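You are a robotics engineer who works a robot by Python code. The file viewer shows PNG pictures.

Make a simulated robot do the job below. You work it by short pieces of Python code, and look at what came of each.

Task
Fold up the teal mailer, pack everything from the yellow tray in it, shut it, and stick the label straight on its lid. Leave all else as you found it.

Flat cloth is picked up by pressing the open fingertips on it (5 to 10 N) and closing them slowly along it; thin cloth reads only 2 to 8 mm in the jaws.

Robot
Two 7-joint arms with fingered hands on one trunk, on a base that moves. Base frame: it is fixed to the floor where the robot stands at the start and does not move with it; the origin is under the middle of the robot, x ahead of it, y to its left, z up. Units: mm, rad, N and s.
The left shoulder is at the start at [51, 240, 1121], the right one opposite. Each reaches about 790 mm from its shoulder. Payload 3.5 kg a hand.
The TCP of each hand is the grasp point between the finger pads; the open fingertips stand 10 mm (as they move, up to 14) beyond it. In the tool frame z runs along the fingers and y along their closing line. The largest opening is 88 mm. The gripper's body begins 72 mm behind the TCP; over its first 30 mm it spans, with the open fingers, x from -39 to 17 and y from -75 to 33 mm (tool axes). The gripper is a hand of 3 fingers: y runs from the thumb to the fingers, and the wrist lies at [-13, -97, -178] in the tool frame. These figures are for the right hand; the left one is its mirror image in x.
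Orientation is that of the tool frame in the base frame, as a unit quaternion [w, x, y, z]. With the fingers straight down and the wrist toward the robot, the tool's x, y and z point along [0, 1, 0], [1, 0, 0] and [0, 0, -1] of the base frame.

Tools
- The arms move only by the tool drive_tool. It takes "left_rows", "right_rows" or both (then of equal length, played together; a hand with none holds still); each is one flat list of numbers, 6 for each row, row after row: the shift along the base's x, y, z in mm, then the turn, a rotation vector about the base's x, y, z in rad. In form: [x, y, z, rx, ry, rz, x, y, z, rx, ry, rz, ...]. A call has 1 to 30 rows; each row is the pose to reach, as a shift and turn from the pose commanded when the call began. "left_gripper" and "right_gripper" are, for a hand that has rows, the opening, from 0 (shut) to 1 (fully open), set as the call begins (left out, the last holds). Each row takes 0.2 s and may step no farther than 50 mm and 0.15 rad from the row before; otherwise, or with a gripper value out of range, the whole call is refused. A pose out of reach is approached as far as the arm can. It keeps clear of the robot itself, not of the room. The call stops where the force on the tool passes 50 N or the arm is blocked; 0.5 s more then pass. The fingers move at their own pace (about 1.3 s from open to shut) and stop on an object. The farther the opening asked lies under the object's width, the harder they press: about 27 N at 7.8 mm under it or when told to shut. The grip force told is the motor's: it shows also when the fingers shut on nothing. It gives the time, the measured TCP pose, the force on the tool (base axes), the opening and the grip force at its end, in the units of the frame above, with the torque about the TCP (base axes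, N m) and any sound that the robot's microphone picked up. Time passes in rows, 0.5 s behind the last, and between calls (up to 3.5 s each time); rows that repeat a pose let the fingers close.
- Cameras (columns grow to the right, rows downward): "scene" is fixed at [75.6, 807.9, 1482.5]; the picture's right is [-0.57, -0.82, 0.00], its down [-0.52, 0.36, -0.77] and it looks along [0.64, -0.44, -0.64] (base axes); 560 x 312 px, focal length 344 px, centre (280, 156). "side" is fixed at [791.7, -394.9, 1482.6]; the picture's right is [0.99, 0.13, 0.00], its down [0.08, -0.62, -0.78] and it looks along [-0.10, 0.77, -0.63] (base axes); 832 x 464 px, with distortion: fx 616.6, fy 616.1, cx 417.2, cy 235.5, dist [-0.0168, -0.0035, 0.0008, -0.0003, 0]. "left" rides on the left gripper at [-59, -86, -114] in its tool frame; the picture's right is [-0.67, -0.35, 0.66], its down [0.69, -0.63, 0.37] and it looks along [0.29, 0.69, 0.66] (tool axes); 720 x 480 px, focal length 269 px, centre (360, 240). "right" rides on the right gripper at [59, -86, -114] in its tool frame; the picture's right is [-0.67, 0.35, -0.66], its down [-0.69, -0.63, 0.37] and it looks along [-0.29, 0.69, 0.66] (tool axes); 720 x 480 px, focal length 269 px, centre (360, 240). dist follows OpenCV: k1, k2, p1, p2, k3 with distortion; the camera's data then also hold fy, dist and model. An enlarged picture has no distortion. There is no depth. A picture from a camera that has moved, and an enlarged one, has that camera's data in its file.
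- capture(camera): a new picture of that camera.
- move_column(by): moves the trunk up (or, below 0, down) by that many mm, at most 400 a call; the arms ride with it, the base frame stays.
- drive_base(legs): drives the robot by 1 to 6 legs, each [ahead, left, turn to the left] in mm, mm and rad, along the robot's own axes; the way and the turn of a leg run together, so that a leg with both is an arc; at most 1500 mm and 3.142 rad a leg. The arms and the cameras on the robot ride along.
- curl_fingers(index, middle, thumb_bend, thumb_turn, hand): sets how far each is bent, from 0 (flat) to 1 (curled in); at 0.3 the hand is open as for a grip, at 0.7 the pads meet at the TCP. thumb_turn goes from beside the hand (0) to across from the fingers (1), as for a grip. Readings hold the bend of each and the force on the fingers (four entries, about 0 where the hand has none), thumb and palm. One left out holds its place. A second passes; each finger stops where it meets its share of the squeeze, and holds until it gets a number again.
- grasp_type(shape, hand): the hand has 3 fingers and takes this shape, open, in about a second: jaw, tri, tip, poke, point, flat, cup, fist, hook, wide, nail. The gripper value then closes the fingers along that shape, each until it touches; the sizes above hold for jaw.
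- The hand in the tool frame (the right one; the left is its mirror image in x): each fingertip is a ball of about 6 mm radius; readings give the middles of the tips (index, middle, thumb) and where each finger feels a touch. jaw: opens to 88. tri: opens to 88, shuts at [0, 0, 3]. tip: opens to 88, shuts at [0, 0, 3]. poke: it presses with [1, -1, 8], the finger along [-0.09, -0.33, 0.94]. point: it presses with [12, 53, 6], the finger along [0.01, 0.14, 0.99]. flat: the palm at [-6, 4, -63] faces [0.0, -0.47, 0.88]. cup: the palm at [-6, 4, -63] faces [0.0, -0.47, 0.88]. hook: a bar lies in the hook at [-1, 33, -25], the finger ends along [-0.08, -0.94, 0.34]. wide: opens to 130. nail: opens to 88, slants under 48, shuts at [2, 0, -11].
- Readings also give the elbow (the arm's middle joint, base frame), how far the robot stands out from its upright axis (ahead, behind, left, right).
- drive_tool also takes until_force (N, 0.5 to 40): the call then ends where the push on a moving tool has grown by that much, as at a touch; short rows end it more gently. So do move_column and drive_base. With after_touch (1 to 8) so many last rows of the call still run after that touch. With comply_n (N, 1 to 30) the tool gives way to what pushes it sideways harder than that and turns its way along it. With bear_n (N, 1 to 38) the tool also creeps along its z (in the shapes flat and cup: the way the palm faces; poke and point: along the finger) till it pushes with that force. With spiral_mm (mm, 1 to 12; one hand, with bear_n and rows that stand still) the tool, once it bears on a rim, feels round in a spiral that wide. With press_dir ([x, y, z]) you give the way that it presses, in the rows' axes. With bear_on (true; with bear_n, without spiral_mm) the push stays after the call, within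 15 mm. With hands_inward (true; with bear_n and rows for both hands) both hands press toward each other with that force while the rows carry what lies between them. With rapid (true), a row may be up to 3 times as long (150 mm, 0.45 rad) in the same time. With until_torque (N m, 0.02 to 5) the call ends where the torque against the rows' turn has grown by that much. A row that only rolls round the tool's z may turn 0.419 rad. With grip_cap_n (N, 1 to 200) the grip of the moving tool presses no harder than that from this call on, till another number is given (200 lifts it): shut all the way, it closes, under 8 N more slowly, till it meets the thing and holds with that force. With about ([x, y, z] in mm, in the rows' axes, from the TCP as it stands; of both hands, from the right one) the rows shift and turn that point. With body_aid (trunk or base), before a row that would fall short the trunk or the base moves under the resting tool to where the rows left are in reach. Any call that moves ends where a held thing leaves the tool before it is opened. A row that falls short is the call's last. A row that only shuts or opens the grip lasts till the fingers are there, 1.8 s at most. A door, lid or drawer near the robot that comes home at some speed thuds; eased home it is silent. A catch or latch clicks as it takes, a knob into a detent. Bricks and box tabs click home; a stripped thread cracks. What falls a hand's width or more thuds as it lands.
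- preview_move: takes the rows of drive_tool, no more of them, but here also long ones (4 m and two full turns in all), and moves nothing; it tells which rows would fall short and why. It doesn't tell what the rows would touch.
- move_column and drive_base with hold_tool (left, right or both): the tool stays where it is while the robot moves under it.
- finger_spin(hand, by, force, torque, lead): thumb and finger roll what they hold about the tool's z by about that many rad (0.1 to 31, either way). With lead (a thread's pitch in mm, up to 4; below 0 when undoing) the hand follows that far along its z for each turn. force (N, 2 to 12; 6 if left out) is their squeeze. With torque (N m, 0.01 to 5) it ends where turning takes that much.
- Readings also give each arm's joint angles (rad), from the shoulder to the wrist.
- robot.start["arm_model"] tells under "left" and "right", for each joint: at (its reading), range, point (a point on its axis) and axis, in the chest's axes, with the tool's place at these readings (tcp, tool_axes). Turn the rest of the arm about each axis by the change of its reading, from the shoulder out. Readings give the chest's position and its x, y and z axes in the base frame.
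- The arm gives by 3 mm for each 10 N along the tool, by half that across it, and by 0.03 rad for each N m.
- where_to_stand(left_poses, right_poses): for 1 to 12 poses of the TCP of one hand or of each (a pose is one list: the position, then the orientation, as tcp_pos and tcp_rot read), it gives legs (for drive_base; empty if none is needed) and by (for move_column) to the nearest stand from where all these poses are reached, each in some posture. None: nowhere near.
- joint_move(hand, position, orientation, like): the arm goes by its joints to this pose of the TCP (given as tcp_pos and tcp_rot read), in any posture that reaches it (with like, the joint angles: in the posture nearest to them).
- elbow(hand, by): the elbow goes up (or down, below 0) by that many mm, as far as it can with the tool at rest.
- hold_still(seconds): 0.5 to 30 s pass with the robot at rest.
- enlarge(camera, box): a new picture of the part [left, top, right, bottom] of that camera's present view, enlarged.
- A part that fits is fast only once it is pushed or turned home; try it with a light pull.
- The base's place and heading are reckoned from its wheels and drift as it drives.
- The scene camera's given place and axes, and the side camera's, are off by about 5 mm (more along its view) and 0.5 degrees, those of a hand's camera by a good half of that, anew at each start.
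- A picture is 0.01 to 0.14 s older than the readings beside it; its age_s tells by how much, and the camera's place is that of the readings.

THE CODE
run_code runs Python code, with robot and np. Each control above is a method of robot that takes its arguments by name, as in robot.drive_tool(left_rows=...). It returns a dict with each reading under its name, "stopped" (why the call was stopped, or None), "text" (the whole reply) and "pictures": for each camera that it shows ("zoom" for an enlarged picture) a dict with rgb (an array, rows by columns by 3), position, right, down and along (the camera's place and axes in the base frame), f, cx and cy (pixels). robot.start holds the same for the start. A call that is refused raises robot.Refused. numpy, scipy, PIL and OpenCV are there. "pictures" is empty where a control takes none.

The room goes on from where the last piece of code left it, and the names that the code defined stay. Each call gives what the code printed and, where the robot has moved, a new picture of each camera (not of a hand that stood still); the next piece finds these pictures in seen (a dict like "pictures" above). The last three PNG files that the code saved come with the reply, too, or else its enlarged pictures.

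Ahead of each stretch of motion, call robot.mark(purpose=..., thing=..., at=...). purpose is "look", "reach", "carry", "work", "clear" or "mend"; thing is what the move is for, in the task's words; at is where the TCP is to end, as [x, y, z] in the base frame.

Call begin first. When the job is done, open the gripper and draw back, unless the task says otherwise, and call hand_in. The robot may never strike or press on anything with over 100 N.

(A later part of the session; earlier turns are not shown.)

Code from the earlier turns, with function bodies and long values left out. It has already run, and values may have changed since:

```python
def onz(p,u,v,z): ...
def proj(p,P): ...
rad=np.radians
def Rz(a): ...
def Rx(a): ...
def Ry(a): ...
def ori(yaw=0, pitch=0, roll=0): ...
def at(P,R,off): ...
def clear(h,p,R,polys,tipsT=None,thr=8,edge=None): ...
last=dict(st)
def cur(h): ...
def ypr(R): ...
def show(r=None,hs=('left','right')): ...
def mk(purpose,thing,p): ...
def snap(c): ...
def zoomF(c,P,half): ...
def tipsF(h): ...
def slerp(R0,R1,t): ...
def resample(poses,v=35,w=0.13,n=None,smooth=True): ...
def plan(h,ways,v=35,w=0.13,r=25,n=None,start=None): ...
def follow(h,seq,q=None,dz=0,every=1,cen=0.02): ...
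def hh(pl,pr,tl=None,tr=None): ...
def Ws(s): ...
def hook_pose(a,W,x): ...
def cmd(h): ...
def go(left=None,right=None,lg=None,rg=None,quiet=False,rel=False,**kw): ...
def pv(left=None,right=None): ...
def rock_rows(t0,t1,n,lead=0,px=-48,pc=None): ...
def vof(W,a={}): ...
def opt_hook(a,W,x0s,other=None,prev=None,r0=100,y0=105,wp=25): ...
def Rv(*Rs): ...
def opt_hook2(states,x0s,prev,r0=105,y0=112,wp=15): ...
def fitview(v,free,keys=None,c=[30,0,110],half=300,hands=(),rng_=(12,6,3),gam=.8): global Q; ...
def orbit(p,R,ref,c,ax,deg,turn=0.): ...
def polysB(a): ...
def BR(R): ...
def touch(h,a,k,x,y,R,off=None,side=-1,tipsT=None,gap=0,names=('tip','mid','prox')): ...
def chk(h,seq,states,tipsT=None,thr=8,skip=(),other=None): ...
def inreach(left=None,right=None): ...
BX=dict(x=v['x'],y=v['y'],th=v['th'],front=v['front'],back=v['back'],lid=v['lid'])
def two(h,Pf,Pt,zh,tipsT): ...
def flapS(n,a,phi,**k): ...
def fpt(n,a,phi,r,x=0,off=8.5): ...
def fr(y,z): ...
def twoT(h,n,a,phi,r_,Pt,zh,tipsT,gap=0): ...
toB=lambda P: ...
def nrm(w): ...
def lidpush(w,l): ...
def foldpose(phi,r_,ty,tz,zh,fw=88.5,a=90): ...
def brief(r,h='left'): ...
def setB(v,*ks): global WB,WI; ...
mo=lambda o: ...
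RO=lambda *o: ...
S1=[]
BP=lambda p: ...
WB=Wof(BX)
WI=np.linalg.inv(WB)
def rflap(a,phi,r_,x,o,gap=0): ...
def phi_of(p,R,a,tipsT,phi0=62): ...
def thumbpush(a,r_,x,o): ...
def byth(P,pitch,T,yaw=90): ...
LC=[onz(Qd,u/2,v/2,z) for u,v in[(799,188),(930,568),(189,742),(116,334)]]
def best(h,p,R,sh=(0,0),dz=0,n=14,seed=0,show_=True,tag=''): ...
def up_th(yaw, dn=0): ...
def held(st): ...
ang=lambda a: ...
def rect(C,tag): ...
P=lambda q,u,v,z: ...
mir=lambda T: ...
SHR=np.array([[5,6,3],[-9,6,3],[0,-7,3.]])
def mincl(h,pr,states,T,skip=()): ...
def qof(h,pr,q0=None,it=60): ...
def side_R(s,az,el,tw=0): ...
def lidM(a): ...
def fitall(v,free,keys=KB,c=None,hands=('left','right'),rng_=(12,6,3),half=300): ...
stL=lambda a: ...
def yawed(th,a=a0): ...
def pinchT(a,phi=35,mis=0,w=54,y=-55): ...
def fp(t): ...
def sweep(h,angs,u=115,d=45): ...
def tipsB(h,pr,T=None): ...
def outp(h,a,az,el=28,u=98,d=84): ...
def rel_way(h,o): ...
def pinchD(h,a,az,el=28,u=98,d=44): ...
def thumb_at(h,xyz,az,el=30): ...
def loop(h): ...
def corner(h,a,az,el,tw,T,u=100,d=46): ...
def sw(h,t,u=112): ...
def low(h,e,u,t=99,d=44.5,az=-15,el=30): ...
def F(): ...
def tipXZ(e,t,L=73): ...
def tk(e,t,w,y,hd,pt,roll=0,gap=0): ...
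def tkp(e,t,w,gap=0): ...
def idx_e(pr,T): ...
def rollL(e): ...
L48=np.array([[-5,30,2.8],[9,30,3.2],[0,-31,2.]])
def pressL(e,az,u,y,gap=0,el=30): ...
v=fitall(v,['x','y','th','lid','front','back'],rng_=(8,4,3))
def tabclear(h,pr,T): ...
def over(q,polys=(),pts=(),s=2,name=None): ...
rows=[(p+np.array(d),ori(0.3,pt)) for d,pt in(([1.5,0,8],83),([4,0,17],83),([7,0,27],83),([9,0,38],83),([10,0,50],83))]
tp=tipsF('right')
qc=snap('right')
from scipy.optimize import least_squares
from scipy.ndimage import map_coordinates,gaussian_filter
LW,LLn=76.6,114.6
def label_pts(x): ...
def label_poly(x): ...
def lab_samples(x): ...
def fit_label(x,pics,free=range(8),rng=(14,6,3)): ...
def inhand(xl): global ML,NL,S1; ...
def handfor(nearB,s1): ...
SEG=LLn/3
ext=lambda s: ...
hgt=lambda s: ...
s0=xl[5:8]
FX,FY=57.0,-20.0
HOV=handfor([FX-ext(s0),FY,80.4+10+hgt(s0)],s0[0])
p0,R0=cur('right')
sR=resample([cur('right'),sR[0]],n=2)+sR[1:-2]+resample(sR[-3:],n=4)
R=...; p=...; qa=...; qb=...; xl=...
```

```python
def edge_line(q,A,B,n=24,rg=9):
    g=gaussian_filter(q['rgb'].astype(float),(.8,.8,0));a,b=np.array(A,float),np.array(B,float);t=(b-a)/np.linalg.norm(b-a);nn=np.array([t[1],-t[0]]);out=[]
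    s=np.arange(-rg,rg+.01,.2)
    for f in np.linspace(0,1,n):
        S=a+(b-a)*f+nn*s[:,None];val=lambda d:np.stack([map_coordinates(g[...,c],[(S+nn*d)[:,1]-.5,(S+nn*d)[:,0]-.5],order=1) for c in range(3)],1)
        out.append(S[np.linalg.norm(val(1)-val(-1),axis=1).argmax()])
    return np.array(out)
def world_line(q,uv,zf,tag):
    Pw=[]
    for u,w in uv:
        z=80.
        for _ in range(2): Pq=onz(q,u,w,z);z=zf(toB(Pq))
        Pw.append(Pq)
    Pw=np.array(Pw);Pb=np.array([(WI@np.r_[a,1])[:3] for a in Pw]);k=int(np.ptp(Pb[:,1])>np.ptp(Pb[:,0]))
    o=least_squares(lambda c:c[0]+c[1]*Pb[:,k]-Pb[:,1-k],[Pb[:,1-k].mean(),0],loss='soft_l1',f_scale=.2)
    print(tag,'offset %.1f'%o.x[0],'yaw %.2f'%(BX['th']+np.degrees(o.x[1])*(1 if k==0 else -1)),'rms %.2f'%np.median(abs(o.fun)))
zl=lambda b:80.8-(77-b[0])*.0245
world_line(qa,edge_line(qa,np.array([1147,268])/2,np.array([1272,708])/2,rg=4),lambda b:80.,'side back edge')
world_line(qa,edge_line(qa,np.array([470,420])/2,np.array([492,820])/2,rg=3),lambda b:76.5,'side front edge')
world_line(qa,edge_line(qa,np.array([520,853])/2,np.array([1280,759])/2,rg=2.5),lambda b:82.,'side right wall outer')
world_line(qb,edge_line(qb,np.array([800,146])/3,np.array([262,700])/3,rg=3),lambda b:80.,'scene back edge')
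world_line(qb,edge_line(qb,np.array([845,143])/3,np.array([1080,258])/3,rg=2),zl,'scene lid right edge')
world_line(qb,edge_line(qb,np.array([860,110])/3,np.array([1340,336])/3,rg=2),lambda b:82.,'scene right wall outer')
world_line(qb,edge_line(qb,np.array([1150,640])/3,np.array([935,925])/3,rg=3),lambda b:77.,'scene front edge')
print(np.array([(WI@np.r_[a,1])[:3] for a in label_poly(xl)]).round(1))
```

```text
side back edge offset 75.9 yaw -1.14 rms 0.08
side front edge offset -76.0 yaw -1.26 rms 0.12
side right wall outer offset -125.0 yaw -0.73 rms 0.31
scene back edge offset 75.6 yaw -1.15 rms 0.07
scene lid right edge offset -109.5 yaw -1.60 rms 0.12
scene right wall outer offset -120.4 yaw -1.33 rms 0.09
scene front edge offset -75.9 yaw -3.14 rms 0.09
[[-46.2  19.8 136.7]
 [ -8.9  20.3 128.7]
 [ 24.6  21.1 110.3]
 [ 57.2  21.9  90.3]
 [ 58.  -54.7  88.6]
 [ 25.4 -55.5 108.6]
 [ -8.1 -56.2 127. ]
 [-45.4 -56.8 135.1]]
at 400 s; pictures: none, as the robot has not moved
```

```python
v.update(th=-1.2);setB(v);inhand(xl);s0=xl[5:8].copy()
from scipy.optimize import minimize
def shape(s1,h1):
    "slopes of sections 2, 3 with hinge 1 at h1 over the far edge, which rests on the lid"
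    k=0.105*180/np.pi
    def en(s):
        s2,s3=np.radians(s);return .5*k*((s2-rad(s1))**2+(s3-s2)**2)-(1.5*np.sin(s2)+.5*np.sin(s3))
    o=minimize(en,[15,15],constraints=[{'type':'eq','fun':lambda s:hgt(s)-h1},{'type':'ineq','fun':lambda s:s[1]+1.4}],method='SLSQP');return np.r_[s1,o.x]
ZF=80.6
h0=hgt(s0[1:]);steps=[(s0[0],h0+5.5,None),(s0[0],h0+2,None),(s0[0],h0-1,1),(15,33,1),(18,27,1),(21,22,1),(24,17,1),(27,13,1),(29,10,1),(31,7.5,1)]
rows=[]
for s1,h1,tc in steps:
    s=s0 if tc is None else shape(s1,h1)
    near=[FX-ext(s)+(0.4 if tc else 0),FY,ZF+h1+SEG*np.sin(rad(s1))];pr=handfor(near,s1);rows.append(pr)
    print(s.round(1),np.round(near,1),pr[0].round(1),ypr(pr[1]),dict(list(clear('right',*pr,polysB({}),np.array(last['right_fingertips']),12,edge=-50).items())[:3]))
follow('right',rows,every=3);print(inreach(None,rows))
```

```text
[12.1 28.9 31.5] [-46.4 -20.  132.5] [ 21.1 156.8 130.8] [-3.1 82.9  0.3] {}
[12.1 28.9 31.5] [-46.4 -20.  129. ] [ 21.1 156.8 127.3] [-3.1 82.9  0.3] {}
[12.1 27.6 31.1] [-46.5 -20.  126. ] [ 20.9 156.9 124.3] [-3.1 82.9  0.3] {}
[15.  25.2 26. ] [-48.4 -20.  123.5] [ 18.9 156.9 121.3] [-3.1 80.   0.2] {}
[18.  21.9 19.5] [-50.4 -20.  119.4] [ 16.8 156.9 116.7] [-3.2 77.   0.1] {}
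[21.  19.4 14.1] [-51.3 -20.  116.3] [ 15.7 157.  113.1] [-3.2 74.  -0. ] {}
[24.  17.   8.8] [-51.8 -20.  113.1] [ 15.1 157.  109.5] [-3.2 71.  -0.1] {}
[27.  15.2  4.5] [-51.6 -20.  110.9] [ 15.1 157.  106.8] [-3.1 68.  -0.2] {}
[29.  13.8  1.4] [-51.3 -20.  109.1] [ 15.2 157.  104.7] [-3.1 66.  -0.3] {}
[31.  12.7 -1.3] [-50.8 -20.  107.8] [ 15.6 157.  103. ] [-3.1 64.  -0.4] {}
   0 [ 0.18  0.13 -0.93  1.85  0.9   1.2  -1.83] m 0.53 err 0 elb [-327.  -82.   24.]
   3 [ 0.13  0.1  -0.91  1.86  0.92  1.13 -1.82] m 0.5 err 0 elb [-342.  -75.   22.]
   6 [ 0.07  0.07 -0.89  1.94  1.13  1.07 -1.99] m 0.47 err 0 elb [-359.  -67.   21.]
   9 [ 0.09  0.07 -0.9   1.99  1.31  1.12 -2.18] m 0.47 err 0 elb [-355.  -66.   21.]
preview 10 ['every row is in reach']
True
at 400 s; pictures: scene, side
```

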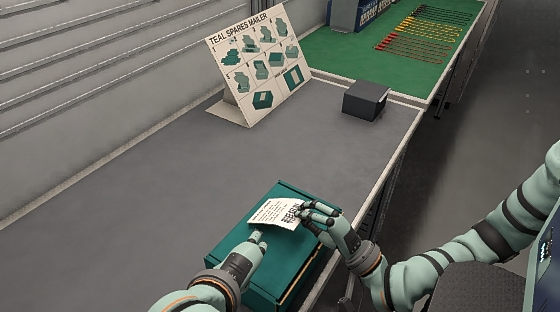

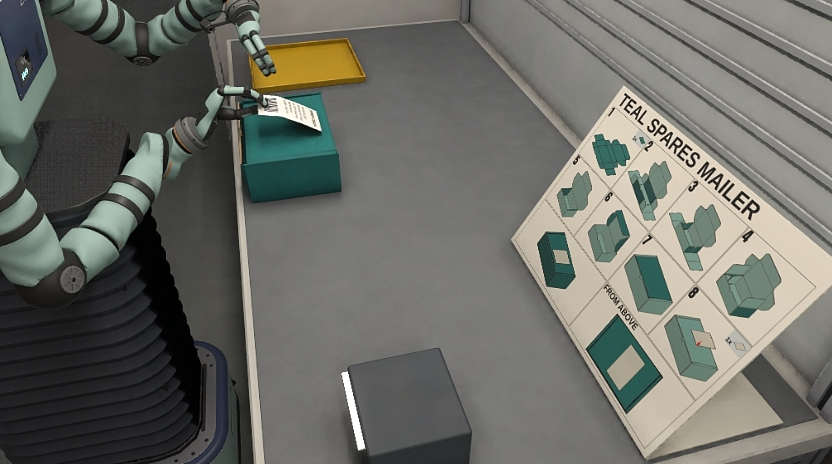

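```python
def seeLabel(xg,free=range(8),rng=(10,5,3),cz=90):
    global qa,qb
    c=BP([0,-10,cz]);qa=zoomF('side',c,170);qb=zoomF('scene',c,190);x=fit_label(xg,[qa,qb],free=free,rng=rng)
    tgt=[BP([a,y,80.8-(77-a)*.0245]) for a,y in((57,18.3),(57,-58.3),(-57.6,-58.3),(-57.6,18.3))]
    over(qa,[label_poly(x),tgt],(),2,'a.png');over(qb,[label_poly(x),tgt],(),3,'b.png')
    print(np.array([(WI@np.r_[a,1])[:3] for a in label_poly(x)]).round(1).tolist());return x
first=handfor([FX-ext(s0),FY,ZF+h0+4.5+SEG*np.sin(rad(s0[0]))],s0[0])
mk('carry','label',rows[-1][0])
r=go(right=resample([cur('right'),first],n=2),rel=True,quiet=True)
p,R=cur('right');xl=seeLabel(np.r_[p+R@NL,BX['th'],0,s0])
inhand(xl);s0=xl[5:8].copy();h0=hgt(s0[1:])
steps=[(s0[0],h0+1,None),(s0[0]+1,h0-2,1),(15.5,31,1),(18,25.5,1),(21,20,1),(24,15,1),(26,10.5,1),(28,6.5,1),(29,3.5,1)]
rows=[]
for s1,h1,tc in steps:
    s=s0 if tc is None else shape(s1,h1)
    near=[FX-ext(s)+(0.4 if tc else 0),FY,ZF+h1+SEG*np.sin(rad(s1))];rows.append(handfor(near,s1))
print(s,rows[-1][0],clear('right',*rows[-1],polysB({}),np.array(last['right_fingertips']),12,edge=-50))
if abs(xl[3]-BX['th'])<1.5 and abs(toB(xl[:3])[1]-FY)<3:
    r=go(right=rows,rel=True)
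    p,R=cur('right');xl=seeLabel(np.r_[p+R@NL,BX['th'],0,s])
```

```text
rows 2 ['right_touch: [[4.3, 0.7, 3.5], [-10.1, 1.0, 2.2], [0.3, 0.4, 2.6]]']
label [ 11.79 155.81 130.3   -0.86   0.15  12.21  28.74  32.01] med 0.13 [58, 58]
[[-46.3, 16.9, 130.4], [-9.0, 17.2, 122.3], [24.5, 17.4, 104.0], [56.9, 17.7, 83.7], [57.4, -58.9, 83.5], [25.0, -59.2, 103.8], [-8.5, -59.4, 122.1], [-45.9, -59.7, 130.2]]
[29.      6.6645 -1.4   ] [ 14.0291 157.2839  97.3769] {'front:thumb': 6.9, 'lid:thumb': 7.4, 'lid:ttip': 7.7, 'tuck:thumb': 9.5}
rows 9 ['right_touch: [[4.2, 0.1, 2.4], [-9.2, 0.8, 1.0], [0.1, 0.6, 3.3]]']
t 403.8 stopped: None {}
  left tcp [ 39.4 296.3 135.6] ypr [-81.9  24.2  18.2] F [-1.1  0.2 -0.9] w 48.2 gf 0.1 ff [0.0, 0.2, 0.1, 0.0, 0.0, 0.1] q [ 0.46  0.66 -0.13  2.06  1.87 -1.46 -0.47]
     tips [[(35.6), (267.7), (143.3)], [(48.2), (269.0), (147.3)], [(41.5), (323.5), (121.2)]]
  right tcp [ 14.4 158.4  98.5] ypr [-3.5 66.2 -0.2] F [-0.8 -0.5  0.2] w 0.0 gf 8.9 ff [5.7, 2.6, 0.0, 0.1, 8.3, 0.0] q [ 0.09  0.09 -0.92  1.97  1.24  1.14 -2.12]
     tips [[(18.9), (162.2), (101.0)], [(18.1), (149.0), (101.8)], [(14.9), (157.7), (94.5)]]
label [  6.77 156.46 103.43  -1.24  -0.56  33.37   2.13  -0.46] med 0.11 [56, 53]
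[[-51.1, 17.5, 103.1], [-19.2, 17.3, 82.0], [19.0, 17.2, 80.6], [57.2, 17.2, 80.9], [57.1, -59.4, 81.7], [18.9, -59.4, 81.4], [-19.2, -59.3, 82.8], [-51.1, -59.1, 103.8]]
at 404 s; pictures: scene, right, side, a.png, b.png
```

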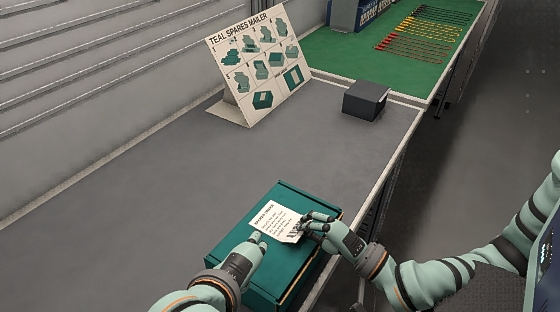

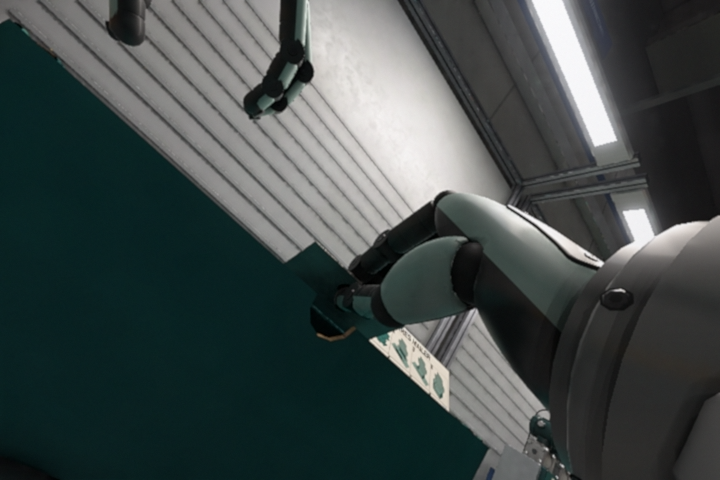

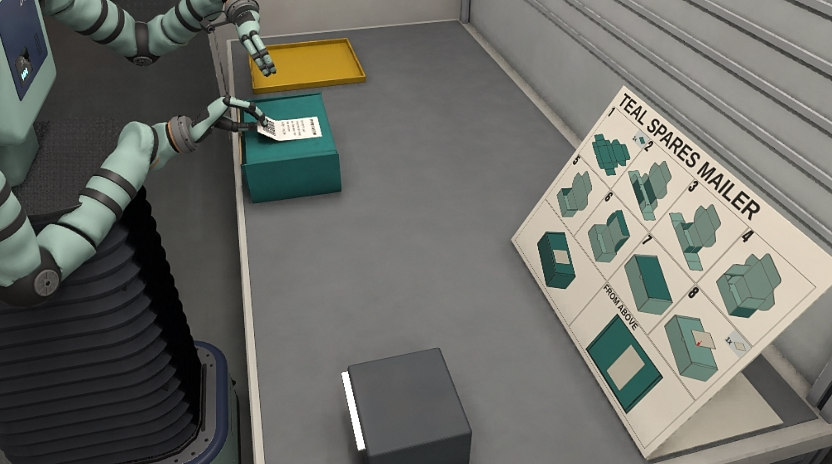

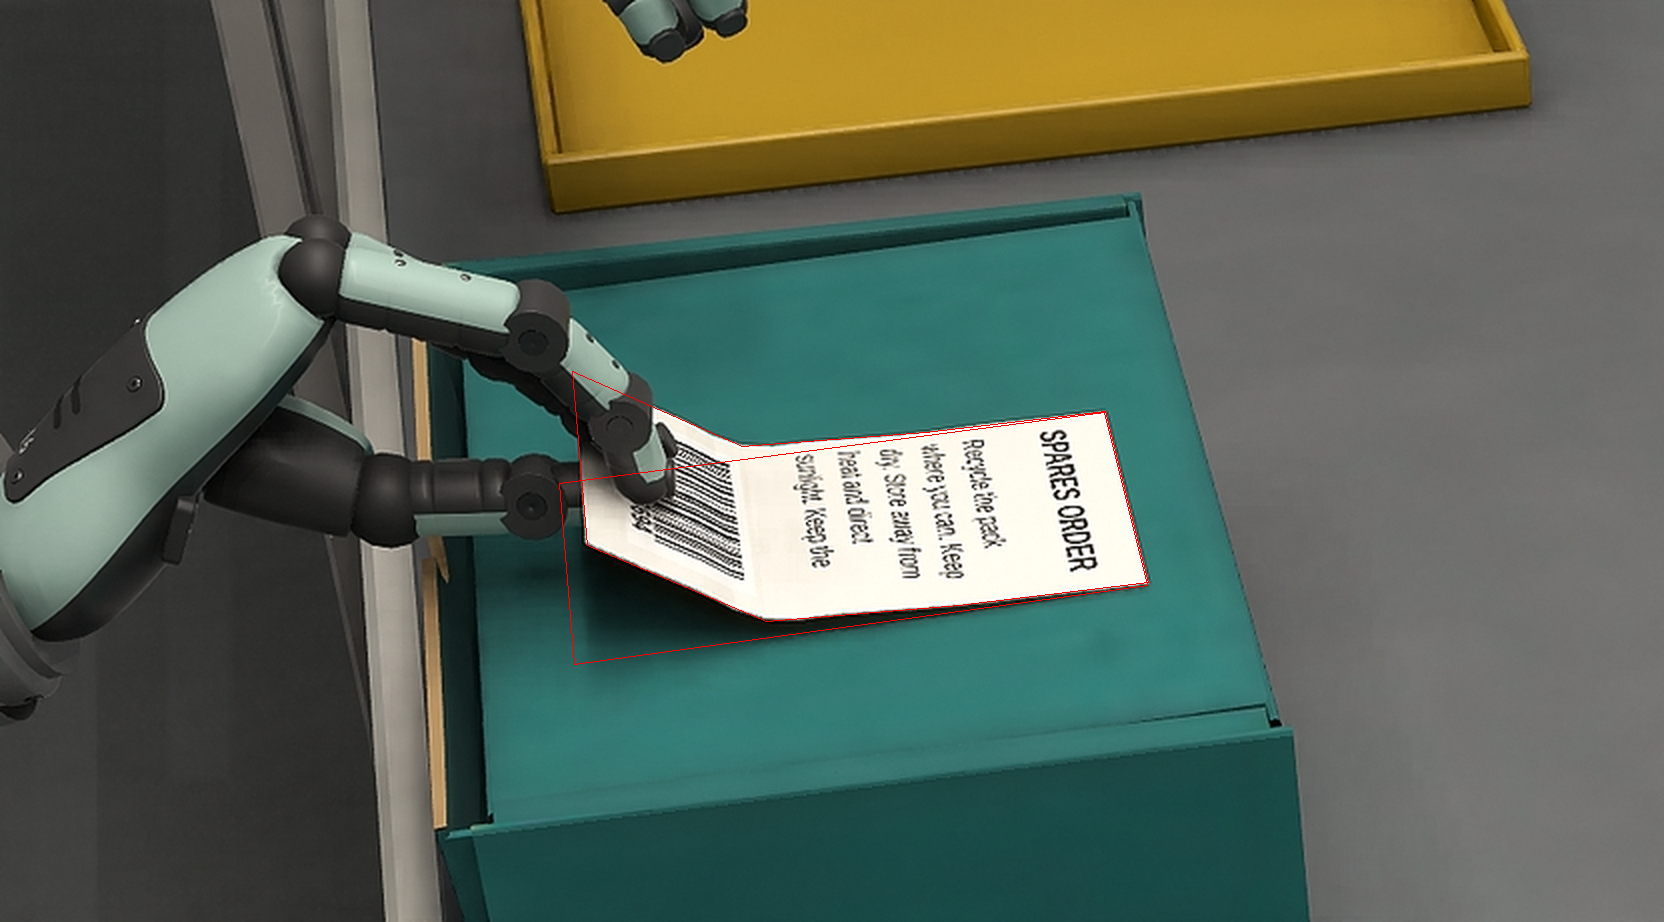

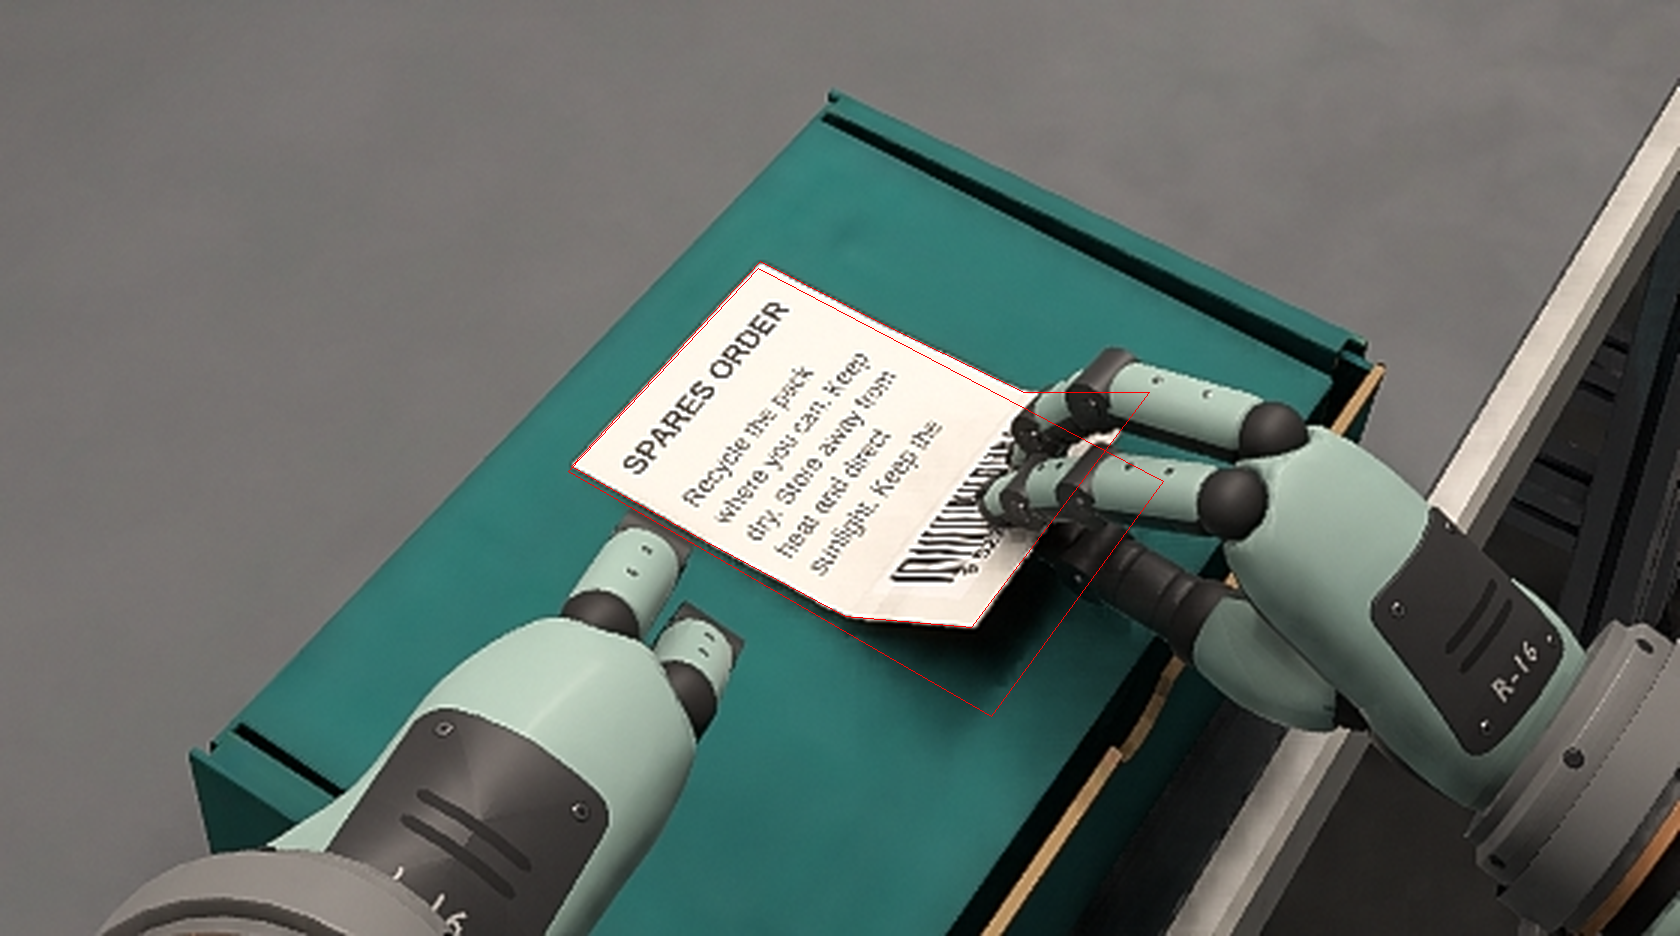

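```python
import inspect
show()
xl=seeLabel(xl)
print(xl)
print(tipsB('right',cur('right'),np.array(last['right_fingertips'])).round(1))
print(tipsB('left',cur('left'),np.array(last['left_fingertips'])).round(1))
```

```text
t 403.8 stopped: None {'heard': 'click, click'}
  left tcp [ 39.4 296.3 135.6] ypr [-81.9  24.2  18.2] F [-1.1  0.2 -0.9] w 48.2 gf 0.1 ff [0.0, 0.2, 0.1, 0.0, 0.0, 0.1] q [ 0.46  0.66 -0.13  2.06  1.87 -1.46 -0.47]
     tips [[(35.6), (267.7), (143.3)], [(48.2), (269.0), (147.3)], [(41.5), (323.5), (121.2)]]
  right tcp [ 14.4 158.4  98.5] ypr [-3.5 66.2 -0.2] F [-0.8 -0.5  0.2] w 0.0 gf 8.9 ff [5.7, 2.6, 0.0, 0.1, 8.3, 0.0] q [ 0.09  0.09 -0.92  1.97  1.24  1.14 -2.12]
     tips [[(18.9), (162.2), (101.0)], [(18.1), (149.0), (101.8)], [(14.9), (157.7), (94.5)]]
label [  6.77 156.42 103.43  -1.21  -0.58  33.37   2.15  -0.5 ] med 0.11 [56, 53]
[[-51.1, 17.4, 103.0], [-19.2, 17.2, 82.0], [19.0, 17.2, 80.6], [57.2, 17.2, 80.9], [57.2, -59.4, 81.7], [19.0, -59.4, 81.4], [-19.2, -59.4, 82.8], [-51.1, -59.2, 103.8]]
[  6.7702 156.4165 103.4342  -1.2063  -0.5763  33.3682   2.1546  -0.4967]
[[-39.1 -14.8 101. ]
 [-39.6 -28.  101.8]
 [-43.  -19.4  94.5]]
[[-24.6  91.  143.3]
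 [-12.   92.6 147.3]
 [-19.9 146.9 121.2]]
at 404 s; pictures: a.png, b.png
```

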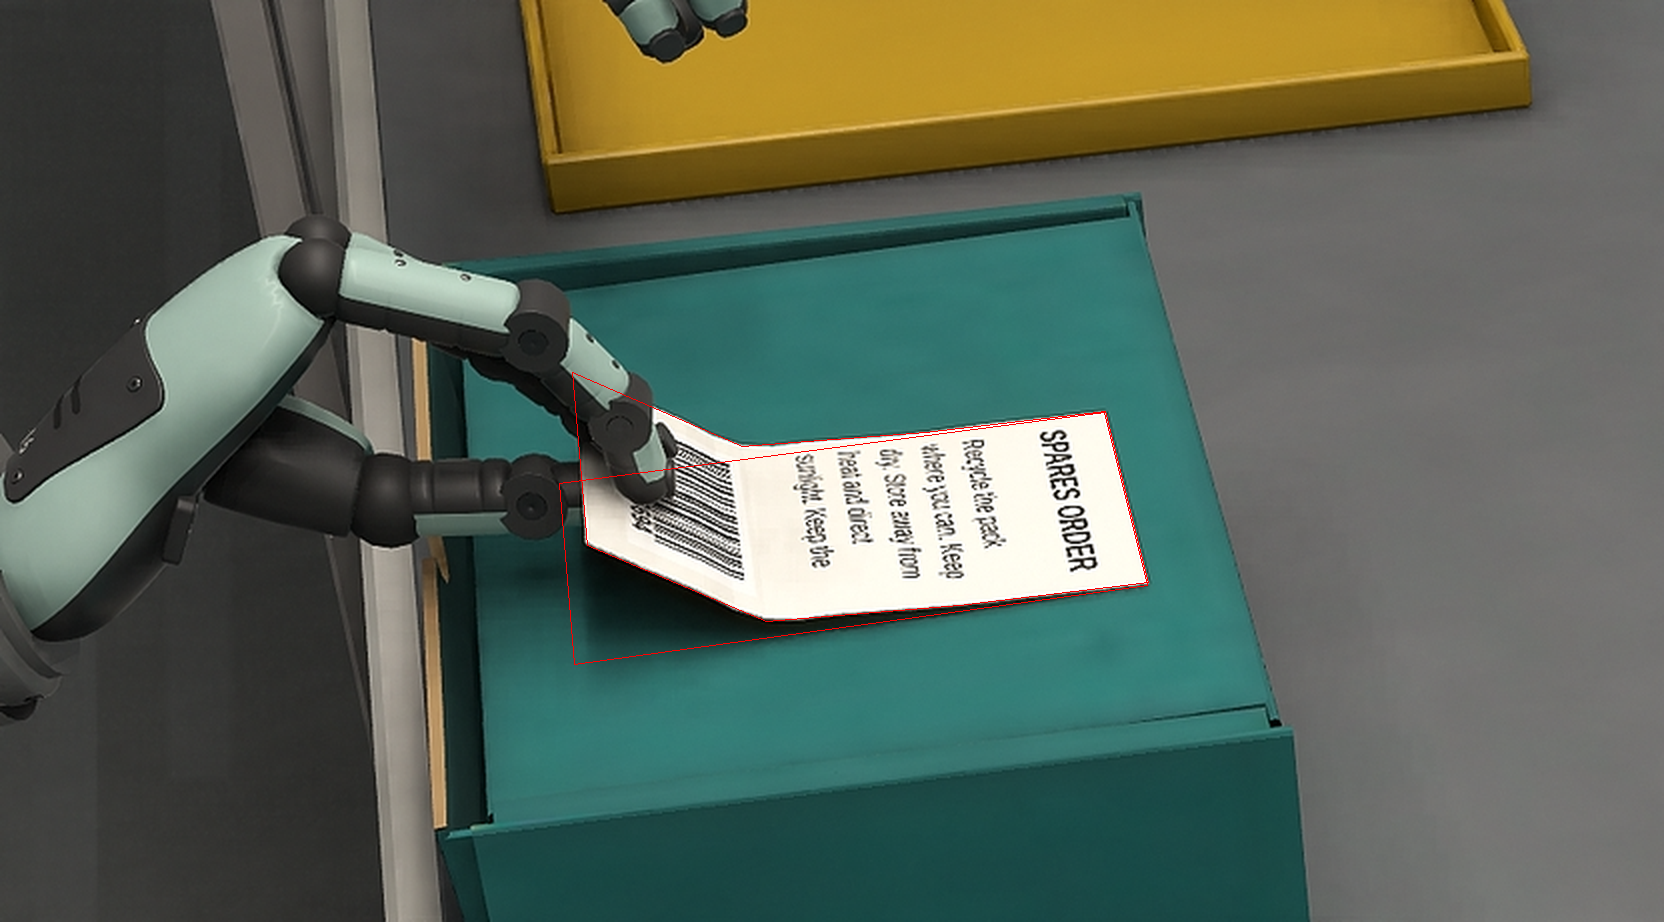

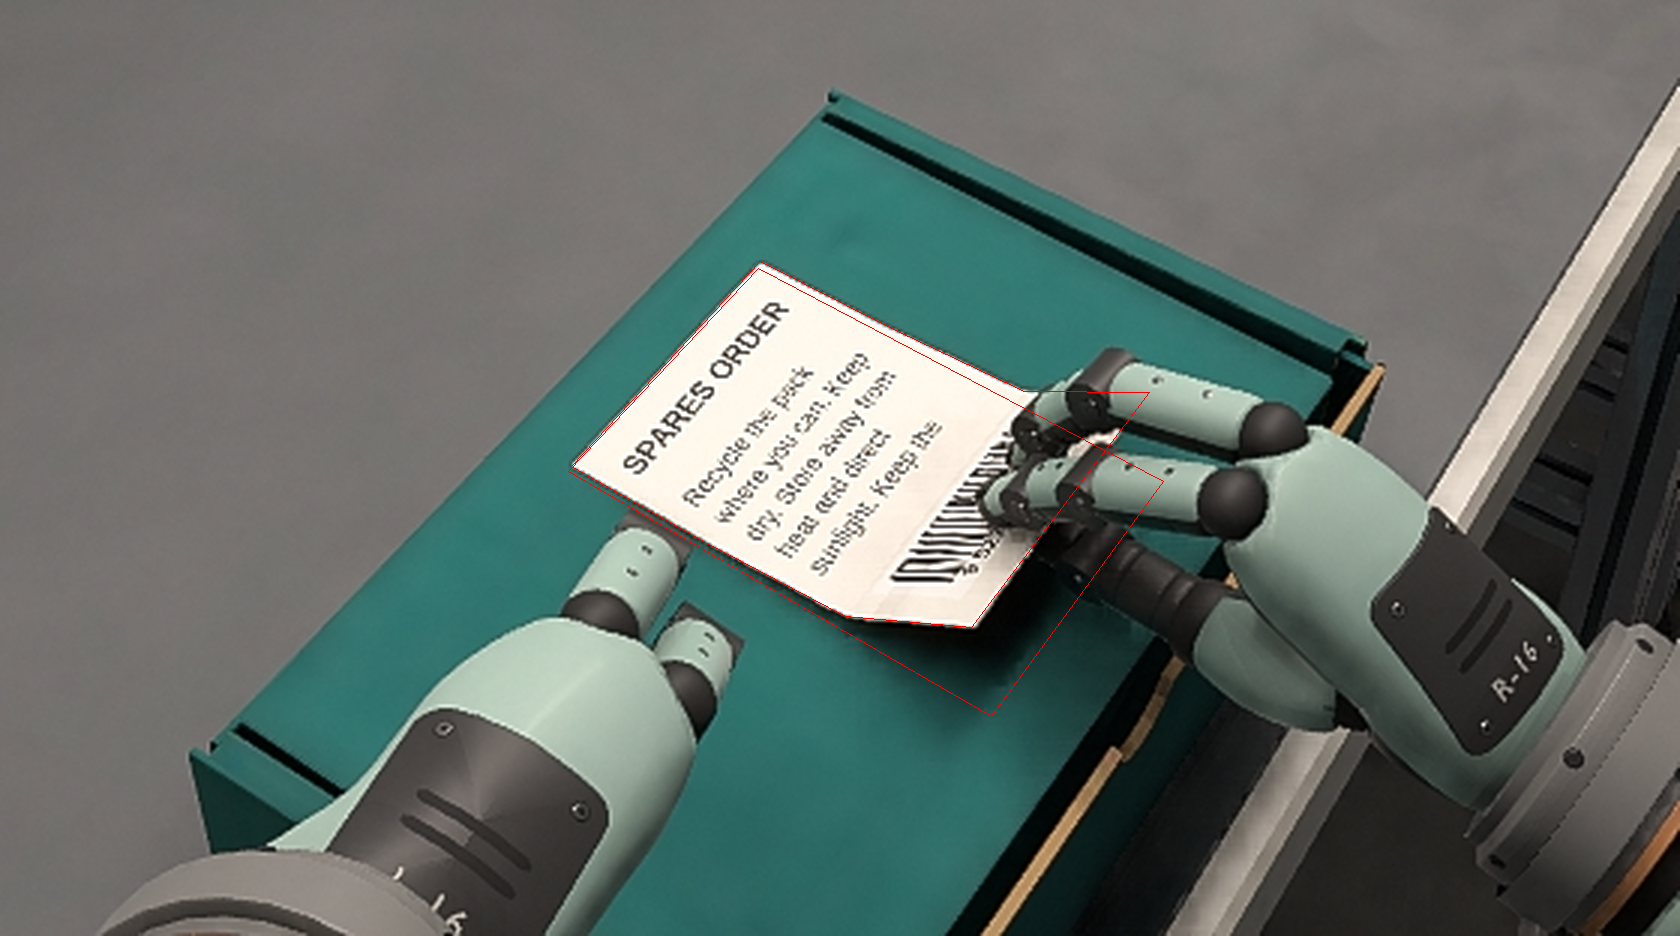

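```python
lidz=lambda X:80.8-(77-X)*.0245
offL=L48[:2].mean(0)
def pressL(X,Y,dz,R): return at(BP([X,Y,lidz(X)+6+dz]),R,offL)
for o in [(-85,-12,0),(-70,-12,0),(-60,-12,0),(-85,-8,0)]:
    R=BR(ori(*o))
    s=plan('left',[pressL(38,-20,25,R),pressL(38,-20,6,R)],v=35,w=0.13)
    print(o,tipsB('left',s[-1],L48).round(1).tolist())
    inreach(left=s)
```

```text
(-85, -12, 0) [[31.0, -20.7, 92.0], [45.0, -19.3, 91.6], [30.8, 39.1, 105.5]]
preview 6 ['every row is in reach']
(-70, -12, 0) [[31.4, -22.4, 92.0], [44.6, -17.6, 91.6], [15.8, 35.2, 105.5]]
preview 7 ['every row is in reach']
(-60, -12, 0) [[32.0, -23.5, 92.0], [44.0, -16.5, 91.6], [6.5, 30.5, 105.5]]
preview 7 ['every row is in reach']
(-85, -8, 0) [[31.0, -20.6, 92.0], [45.0, -19.4, 91.6], [30.8, 39.9, 101.3]]
preview 6 ['every row is in reach']
at 404 s; pictures: scene, side
```

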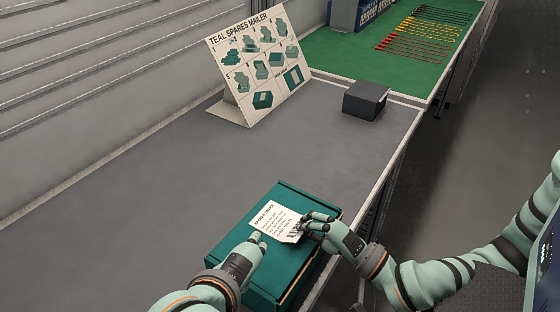

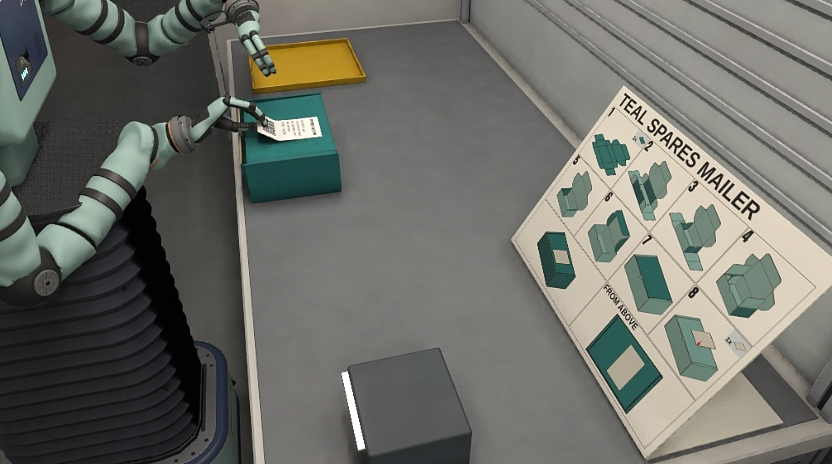

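```python
R1=BR(ori(-85,-12,0));rt=np.array(last['right_fingertips'])
s=plan('left',[pressL(38,-20,25,R1),pressL(38,-20,6,R1)],v=35,w=0.13)
for pr in s: print(pr[0].round(),hh(pr,cur('right'),L48,rt),tipsB('left',pr,L48)[:,2].round())
for X in (5,0,-5): print(X,hh(pressL(X,-20,0,R1),cur('right'),L48,rt))
z=robot.enlarge(camera='side',box=[560,280,780,420])
```

```text
[ 49. 276. 133.] (77, 'mid0', 'prox0') [138. 141. 122.]
[ 58. 256. 130.] (63, 'mid0', 'mid0') [132. 134. 122.]
[ 67. 236. 127.] (54, 'mid0', 'mid0') [126. 128. 123.]
[ 77. 216. 125.] (51, 'tip0', 'tip0') [120. 121. 123.]
[ 86. 197. 121.] (53, 'tip0', 'tip0') [114. 114. 123.]
[ 92. 184. 101.] (57, 'mid0', 'tip1') [ 92.  92. 106.]
5 (24, 'mid0', 'tip1')
0 (19, 'mid0', 'tip1')
-5 (14, 'mid0', 'tip1')
at 404 s; pictures: 1044_zoom.png
```

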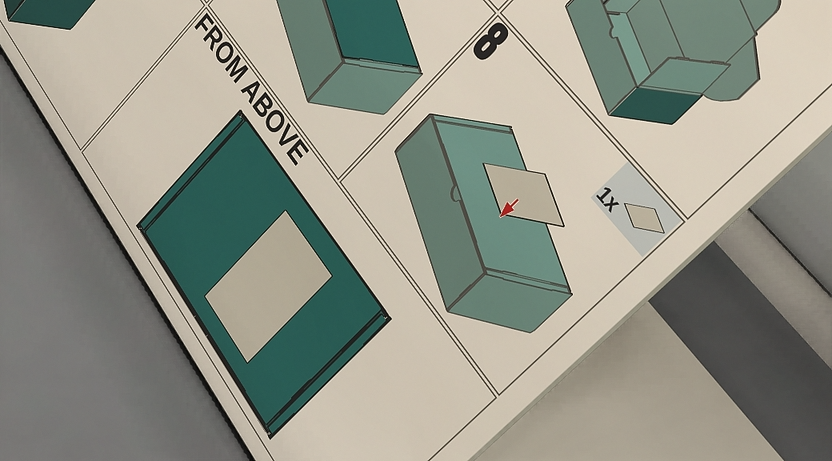

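```python
s=plan('left',[pressL(38,-20,22,R1),pressL(38,-20,4,R1)],v=30,w=0.13,r=18)
mk('reach','label on the lid',s[-1][0]);go(left=s,quiet=True)
s=[pressL(38,-20,d,R1) for d in np.arange(2.5,-9,-1.5)]
mk('work','label on the lid',pressL(38,-20,0,R1)[0]);go(left=s,until_force=8)
print(tipsB('left',cur('left'),np.array(last['left_fingertips'])).round(1))
xl=seeLabel(xl)
```

```text
rows 6 ['right_touch: [[4.3, 0.1, 3.7], [-9.9, 1.3, 2.1], [0.5, -0.1, 2.9]]']
rows 8 ['left_touch: [-, [11.3, 29.0, 10.0], -]', 'right_touch: [[4.4, 1.3, 3.1], [-8.9, 1.1, 2.2], [-0.3, 0.0, 2.6]]', "stopped in row 6 (left hand): the force on the tool changed by as much as was asked; the commanded pose now lies on the row's line, as far along as the tool got"]
t 407.3 stopped: stopped in row 6 (left hand): the force on the tool changed by as much as was asked; the commanded pose now lies on the row's line, as far along as the tool got {}
  left tcp [ 91.3 184.7  96.6] ypr [-86.1 -11.6   0.3] F [0.8 0.4 3. ] w 48.3 gf 0.1 ff [0.3, 2.5, 0.0, 0.0, 0.1, 0.1] q [ 1.15  0.46 -0.75  1.48  1.83 -1.81  0.11]
     tips [[(88.2), (156.2), (88.2)], [(103.3), (157.0), (87.6)], [(90.2), (215.3), (99.6)]]
  right tcp [ 14.3 158.   98.2] ypr [-3.4 66.2 -0.1] F [0.3 0.5 0. ] w 0.0 gf 9.2 ff [5.5, 2.8, 0.0, 0.0, 8.4, 0.1] q [ 0.09  0.09 -0.92  1.97  1.24  1.14 -2.12]
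     tips [[(18.9), (161.9), (100.7)], [(18.1), (148.7), (101.5)], [(15.6), (157.0), (92.9)]]
[[ 30.3 -19.4  88.2]
 [ 45.4 -18.3  87.6]
 [ 31.1  39.8  99.6]]
label [  6.86 156.77 103.19  -1.81   0.01  31.98   4.49  -1.61] med 0.11 [48, 27]
[[-50.6, 17.8, 103.2], [-18.2, 17.4, 83.0], [19.9, 17.0, 80.0], [58.1, 16.6, 81.0], [57.2, -60.0, 81.0], [19.1, -59.6, 80.0], [-19.0, -59.1, 83.0], [-51.4, -58.8, 103.2]]
at 407 s; pictures: scene, left, side, a.png, b.png
```

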